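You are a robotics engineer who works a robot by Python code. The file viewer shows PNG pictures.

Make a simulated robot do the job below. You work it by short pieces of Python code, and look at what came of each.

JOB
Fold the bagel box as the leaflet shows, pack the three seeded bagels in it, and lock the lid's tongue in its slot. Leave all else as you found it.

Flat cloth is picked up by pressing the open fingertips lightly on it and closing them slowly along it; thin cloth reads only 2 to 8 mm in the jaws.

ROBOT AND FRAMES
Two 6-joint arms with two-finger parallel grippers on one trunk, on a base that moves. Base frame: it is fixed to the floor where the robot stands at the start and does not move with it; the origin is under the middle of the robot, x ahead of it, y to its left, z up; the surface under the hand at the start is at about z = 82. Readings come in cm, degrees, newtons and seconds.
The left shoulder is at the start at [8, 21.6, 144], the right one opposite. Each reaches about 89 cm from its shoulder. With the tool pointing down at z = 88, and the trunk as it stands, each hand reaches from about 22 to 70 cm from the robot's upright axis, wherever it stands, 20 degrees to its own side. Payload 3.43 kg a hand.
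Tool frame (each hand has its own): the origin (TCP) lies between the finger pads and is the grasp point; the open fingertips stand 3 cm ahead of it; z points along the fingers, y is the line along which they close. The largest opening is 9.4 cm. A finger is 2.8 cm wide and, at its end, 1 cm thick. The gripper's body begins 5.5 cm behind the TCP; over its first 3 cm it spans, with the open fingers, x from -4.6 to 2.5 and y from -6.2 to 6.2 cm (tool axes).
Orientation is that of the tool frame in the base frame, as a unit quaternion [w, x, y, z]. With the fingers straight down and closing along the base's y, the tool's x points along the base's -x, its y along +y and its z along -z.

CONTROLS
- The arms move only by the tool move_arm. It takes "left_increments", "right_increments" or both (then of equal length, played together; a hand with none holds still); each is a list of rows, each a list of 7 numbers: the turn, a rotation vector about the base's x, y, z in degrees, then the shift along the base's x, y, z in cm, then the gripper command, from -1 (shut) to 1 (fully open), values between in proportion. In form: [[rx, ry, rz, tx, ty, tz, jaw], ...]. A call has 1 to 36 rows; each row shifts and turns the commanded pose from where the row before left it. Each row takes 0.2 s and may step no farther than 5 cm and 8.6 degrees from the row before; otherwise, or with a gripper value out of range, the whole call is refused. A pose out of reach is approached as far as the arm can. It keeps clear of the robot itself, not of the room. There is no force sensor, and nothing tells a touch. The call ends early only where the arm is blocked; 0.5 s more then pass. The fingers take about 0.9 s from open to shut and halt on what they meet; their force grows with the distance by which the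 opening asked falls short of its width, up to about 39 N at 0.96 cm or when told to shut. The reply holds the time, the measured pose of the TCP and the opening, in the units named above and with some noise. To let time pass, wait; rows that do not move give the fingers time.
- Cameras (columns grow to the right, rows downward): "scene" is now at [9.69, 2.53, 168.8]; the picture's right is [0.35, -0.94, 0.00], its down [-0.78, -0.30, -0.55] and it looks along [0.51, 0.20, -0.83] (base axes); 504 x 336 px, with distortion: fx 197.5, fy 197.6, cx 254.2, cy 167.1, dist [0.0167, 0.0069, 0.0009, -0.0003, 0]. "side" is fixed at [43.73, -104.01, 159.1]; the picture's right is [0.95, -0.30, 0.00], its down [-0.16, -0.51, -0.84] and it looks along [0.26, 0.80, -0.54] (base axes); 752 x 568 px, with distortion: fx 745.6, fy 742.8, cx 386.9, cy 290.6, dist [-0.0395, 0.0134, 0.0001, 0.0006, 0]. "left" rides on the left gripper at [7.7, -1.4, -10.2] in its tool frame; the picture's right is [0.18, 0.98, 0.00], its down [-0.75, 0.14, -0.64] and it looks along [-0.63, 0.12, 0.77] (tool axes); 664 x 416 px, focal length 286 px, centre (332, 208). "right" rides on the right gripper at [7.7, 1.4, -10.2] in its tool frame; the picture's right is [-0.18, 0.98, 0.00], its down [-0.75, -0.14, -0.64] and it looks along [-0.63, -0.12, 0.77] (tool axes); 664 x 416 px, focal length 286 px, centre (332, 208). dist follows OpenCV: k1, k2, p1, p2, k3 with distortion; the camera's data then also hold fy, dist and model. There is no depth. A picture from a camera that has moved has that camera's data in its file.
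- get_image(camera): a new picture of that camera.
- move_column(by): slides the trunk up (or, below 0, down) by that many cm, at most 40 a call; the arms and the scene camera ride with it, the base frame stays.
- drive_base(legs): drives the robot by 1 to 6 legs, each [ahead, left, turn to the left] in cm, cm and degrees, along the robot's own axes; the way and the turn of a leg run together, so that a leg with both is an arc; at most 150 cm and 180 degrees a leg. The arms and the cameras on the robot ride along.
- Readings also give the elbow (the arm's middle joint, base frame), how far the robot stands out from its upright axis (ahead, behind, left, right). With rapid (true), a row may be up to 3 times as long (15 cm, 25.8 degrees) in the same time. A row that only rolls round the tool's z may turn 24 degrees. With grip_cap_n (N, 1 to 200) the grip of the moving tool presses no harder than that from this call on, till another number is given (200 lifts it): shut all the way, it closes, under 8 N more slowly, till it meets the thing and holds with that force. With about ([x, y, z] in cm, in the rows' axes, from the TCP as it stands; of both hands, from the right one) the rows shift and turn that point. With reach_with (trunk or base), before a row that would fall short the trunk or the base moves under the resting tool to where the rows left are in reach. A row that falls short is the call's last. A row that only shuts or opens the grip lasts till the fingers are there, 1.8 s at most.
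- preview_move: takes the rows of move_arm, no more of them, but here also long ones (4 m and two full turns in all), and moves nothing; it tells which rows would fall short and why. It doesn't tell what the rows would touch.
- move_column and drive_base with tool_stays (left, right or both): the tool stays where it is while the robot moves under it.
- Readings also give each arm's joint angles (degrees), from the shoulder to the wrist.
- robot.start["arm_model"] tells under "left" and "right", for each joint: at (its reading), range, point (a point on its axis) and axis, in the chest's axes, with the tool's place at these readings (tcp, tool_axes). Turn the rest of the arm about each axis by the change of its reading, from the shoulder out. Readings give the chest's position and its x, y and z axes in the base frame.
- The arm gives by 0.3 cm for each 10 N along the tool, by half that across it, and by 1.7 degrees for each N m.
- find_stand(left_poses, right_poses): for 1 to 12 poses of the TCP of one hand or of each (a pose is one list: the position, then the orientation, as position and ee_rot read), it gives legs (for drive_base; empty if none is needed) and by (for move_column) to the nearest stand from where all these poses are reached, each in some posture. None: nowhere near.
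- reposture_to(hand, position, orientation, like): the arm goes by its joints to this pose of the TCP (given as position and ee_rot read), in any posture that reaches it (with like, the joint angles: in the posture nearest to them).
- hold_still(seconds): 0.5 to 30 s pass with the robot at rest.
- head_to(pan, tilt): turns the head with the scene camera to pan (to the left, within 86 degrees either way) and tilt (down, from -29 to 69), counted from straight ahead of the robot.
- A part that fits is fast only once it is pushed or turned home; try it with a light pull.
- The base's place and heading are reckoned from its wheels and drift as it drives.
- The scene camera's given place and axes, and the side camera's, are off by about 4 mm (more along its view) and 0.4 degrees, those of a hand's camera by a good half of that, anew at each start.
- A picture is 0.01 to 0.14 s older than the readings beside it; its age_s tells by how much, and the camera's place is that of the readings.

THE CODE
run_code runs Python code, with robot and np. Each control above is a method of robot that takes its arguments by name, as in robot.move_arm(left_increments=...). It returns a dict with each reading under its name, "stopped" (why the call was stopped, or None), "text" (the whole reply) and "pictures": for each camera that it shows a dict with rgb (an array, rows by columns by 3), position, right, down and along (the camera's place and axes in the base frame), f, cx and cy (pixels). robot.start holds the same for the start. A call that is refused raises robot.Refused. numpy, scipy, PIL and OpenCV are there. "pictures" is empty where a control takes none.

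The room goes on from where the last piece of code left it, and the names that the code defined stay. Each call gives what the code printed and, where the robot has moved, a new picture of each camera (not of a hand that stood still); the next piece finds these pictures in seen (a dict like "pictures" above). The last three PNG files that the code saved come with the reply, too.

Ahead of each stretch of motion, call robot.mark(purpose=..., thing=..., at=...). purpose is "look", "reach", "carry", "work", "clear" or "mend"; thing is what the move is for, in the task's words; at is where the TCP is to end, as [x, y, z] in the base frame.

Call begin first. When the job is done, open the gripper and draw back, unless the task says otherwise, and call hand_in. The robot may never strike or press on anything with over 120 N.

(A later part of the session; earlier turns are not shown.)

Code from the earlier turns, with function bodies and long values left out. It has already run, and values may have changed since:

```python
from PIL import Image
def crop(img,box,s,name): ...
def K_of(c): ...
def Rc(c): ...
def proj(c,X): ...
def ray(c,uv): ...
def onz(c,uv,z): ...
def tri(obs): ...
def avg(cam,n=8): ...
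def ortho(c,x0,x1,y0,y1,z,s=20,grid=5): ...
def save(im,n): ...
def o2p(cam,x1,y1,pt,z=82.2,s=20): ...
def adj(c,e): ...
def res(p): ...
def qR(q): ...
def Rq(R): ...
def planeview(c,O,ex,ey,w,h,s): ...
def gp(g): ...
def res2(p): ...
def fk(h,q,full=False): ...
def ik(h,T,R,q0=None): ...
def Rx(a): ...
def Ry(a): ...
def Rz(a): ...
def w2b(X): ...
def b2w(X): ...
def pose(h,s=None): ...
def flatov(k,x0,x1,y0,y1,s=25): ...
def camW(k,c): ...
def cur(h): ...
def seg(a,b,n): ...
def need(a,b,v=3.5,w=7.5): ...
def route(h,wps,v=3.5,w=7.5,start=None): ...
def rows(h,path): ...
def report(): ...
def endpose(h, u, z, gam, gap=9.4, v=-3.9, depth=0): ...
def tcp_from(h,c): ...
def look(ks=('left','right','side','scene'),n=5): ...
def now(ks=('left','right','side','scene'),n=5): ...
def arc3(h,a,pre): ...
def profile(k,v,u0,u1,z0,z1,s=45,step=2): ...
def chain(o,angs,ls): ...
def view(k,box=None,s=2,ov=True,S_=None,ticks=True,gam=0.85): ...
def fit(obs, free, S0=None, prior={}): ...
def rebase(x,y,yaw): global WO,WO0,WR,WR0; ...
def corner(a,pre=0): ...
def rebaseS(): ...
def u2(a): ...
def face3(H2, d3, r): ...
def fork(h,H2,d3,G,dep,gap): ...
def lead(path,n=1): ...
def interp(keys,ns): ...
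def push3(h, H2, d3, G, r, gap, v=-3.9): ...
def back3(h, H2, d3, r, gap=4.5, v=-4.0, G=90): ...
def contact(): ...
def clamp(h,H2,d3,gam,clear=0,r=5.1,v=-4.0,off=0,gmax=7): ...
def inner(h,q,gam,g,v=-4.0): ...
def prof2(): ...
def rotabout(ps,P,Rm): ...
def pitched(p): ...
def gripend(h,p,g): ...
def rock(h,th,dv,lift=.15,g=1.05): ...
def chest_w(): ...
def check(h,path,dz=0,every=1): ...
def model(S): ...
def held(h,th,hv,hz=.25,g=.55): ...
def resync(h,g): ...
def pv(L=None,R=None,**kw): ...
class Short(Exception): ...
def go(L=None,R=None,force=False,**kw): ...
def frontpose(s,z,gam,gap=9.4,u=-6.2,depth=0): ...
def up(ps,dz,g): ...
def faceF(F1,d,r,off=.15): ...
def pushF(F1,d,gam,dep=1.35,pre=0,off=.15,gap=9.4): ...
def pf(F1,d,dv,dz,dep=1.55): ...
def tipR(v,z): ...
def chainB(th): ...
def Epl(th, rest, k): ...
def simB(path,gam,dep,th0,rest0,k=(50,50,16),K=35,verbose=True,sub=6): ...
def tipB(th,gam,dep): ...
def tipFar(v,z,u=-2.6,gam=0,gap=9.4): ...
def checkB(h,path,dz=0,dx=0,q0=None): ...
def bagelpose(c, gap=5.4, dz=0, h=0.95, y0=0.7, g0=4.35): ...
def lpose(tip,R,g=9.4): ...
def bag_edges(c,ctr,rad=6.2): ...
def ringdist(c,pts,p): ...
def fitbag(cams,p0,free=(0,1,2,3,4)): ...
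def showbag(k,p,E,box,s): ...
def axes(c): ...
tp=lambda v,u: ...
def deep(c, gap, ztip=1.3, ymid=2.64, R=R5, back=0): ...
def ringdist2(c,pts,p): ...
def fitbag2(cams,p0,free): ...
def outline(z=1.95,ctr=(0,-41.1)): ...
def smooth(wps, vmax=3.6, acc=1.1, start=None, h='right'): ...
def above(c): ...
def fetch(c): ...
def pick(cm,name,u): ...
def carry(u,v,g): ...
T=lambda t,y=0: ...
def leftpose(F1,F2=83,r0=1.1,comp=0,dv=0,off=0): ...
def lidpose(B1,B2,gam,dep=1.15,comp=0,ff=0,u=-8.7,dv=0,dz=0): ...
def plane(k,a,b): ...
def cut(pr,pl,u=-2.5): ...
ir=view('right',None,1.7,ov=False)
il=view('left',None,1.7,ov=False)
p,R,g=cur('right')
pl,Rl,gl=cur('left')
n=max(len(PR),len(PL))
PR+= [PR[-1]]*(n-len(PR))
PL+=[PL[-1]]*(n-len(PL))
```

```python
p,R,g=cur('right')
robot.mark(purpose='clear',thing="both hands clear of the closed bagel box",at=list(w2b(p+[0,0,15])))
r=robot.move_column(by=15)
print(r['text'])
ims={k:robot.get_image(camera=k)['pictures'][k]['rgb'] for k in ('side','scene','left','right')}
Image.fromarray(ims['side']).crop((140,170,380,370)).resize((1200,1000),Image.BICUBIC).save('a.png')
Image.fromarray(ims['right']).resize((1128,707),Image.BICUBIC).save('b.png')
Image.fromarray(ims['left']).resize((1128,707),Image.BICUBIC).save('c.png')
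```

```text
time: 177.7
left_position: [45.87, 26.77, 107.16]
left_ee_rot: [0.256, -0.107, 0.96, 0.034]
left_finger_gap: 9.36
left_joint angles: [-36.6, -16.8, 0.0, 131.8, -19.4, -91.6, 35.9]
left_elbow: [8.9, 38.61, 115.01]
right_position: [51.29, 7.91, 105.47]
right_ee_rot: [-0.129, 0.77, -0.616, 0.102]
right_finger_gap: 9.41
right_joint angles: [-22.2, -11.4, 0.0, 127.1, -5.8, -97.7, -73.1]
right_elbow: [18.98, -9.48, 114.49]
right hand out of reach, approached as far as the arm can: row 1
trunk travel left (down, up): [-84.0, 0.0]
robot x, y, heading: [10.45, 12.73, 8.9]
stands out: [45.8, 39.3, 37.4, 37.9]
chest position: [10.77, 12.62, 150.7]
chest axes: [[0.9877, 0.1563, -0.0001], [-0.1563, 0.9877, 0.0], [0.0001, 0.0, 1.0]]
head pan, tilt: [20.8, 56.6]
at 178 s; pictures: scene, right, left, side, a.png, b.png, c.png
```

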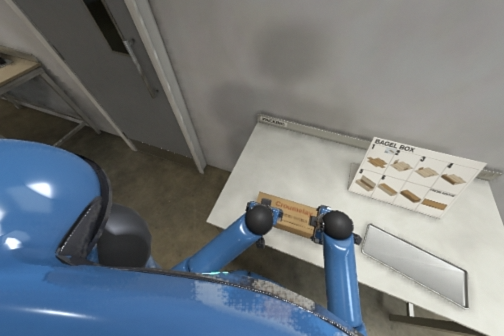

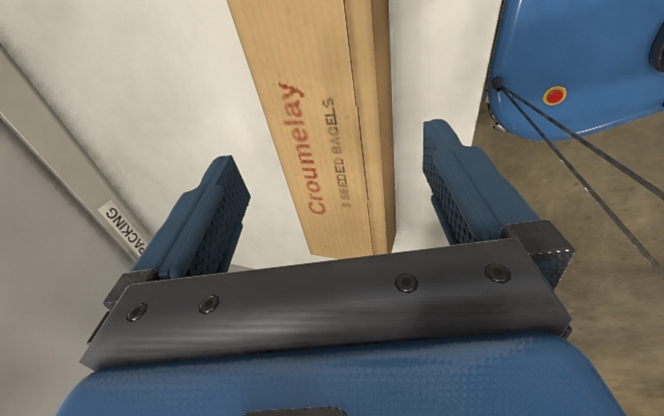

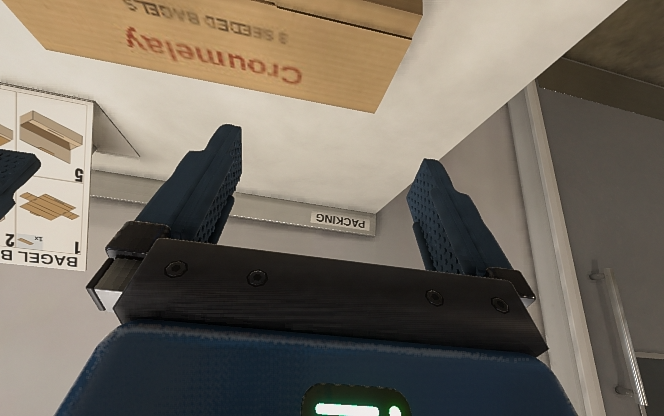

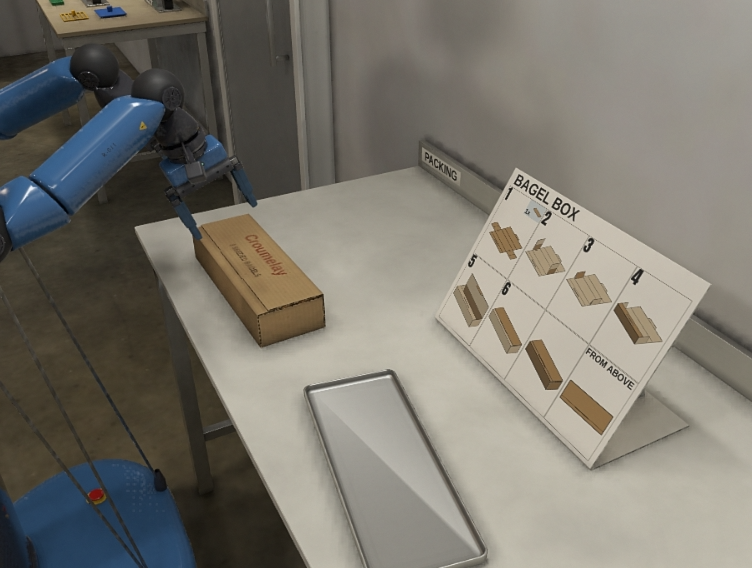

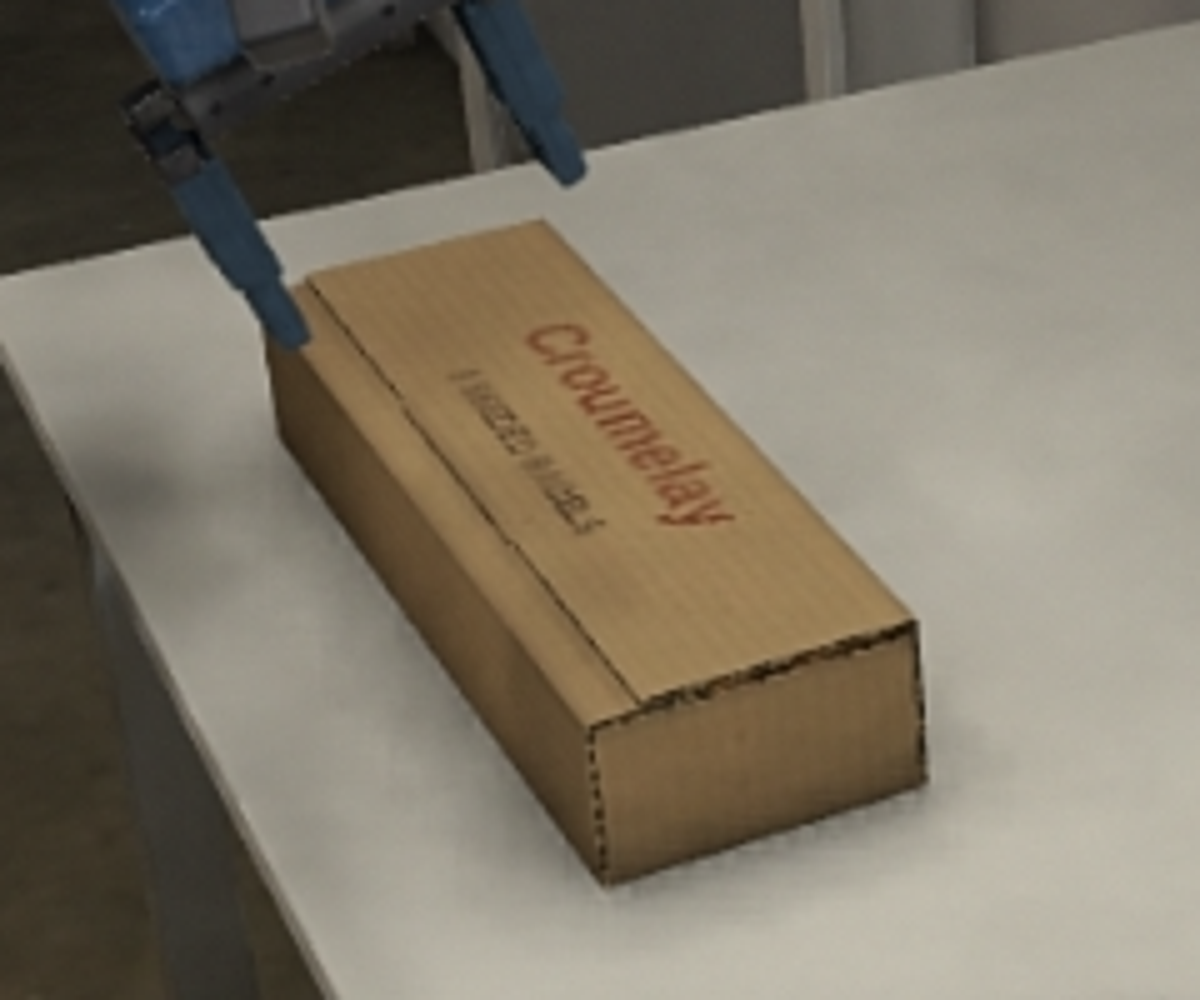

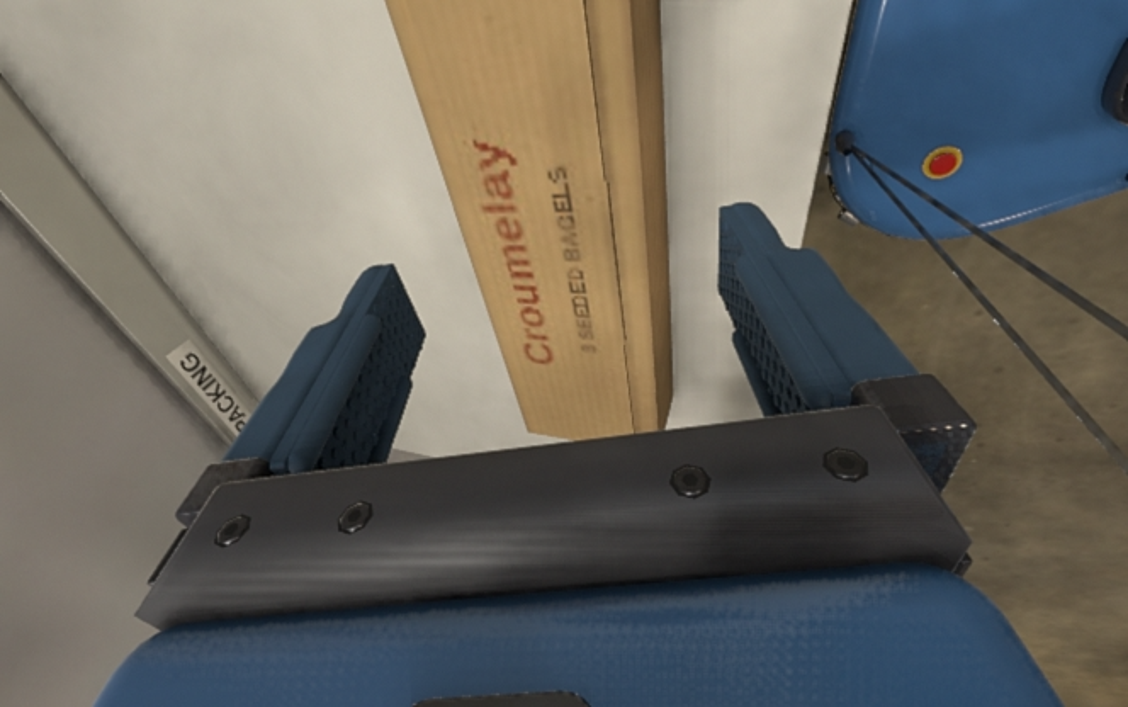

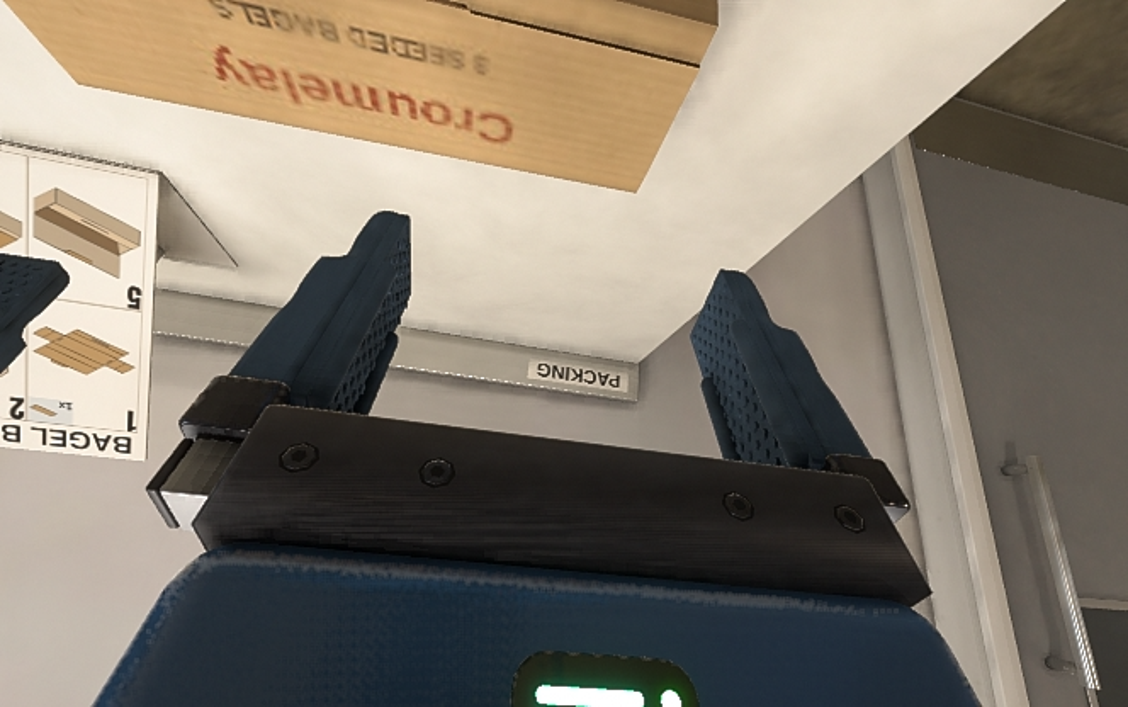

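Request:
hand_in()

```text
Handed in.
```

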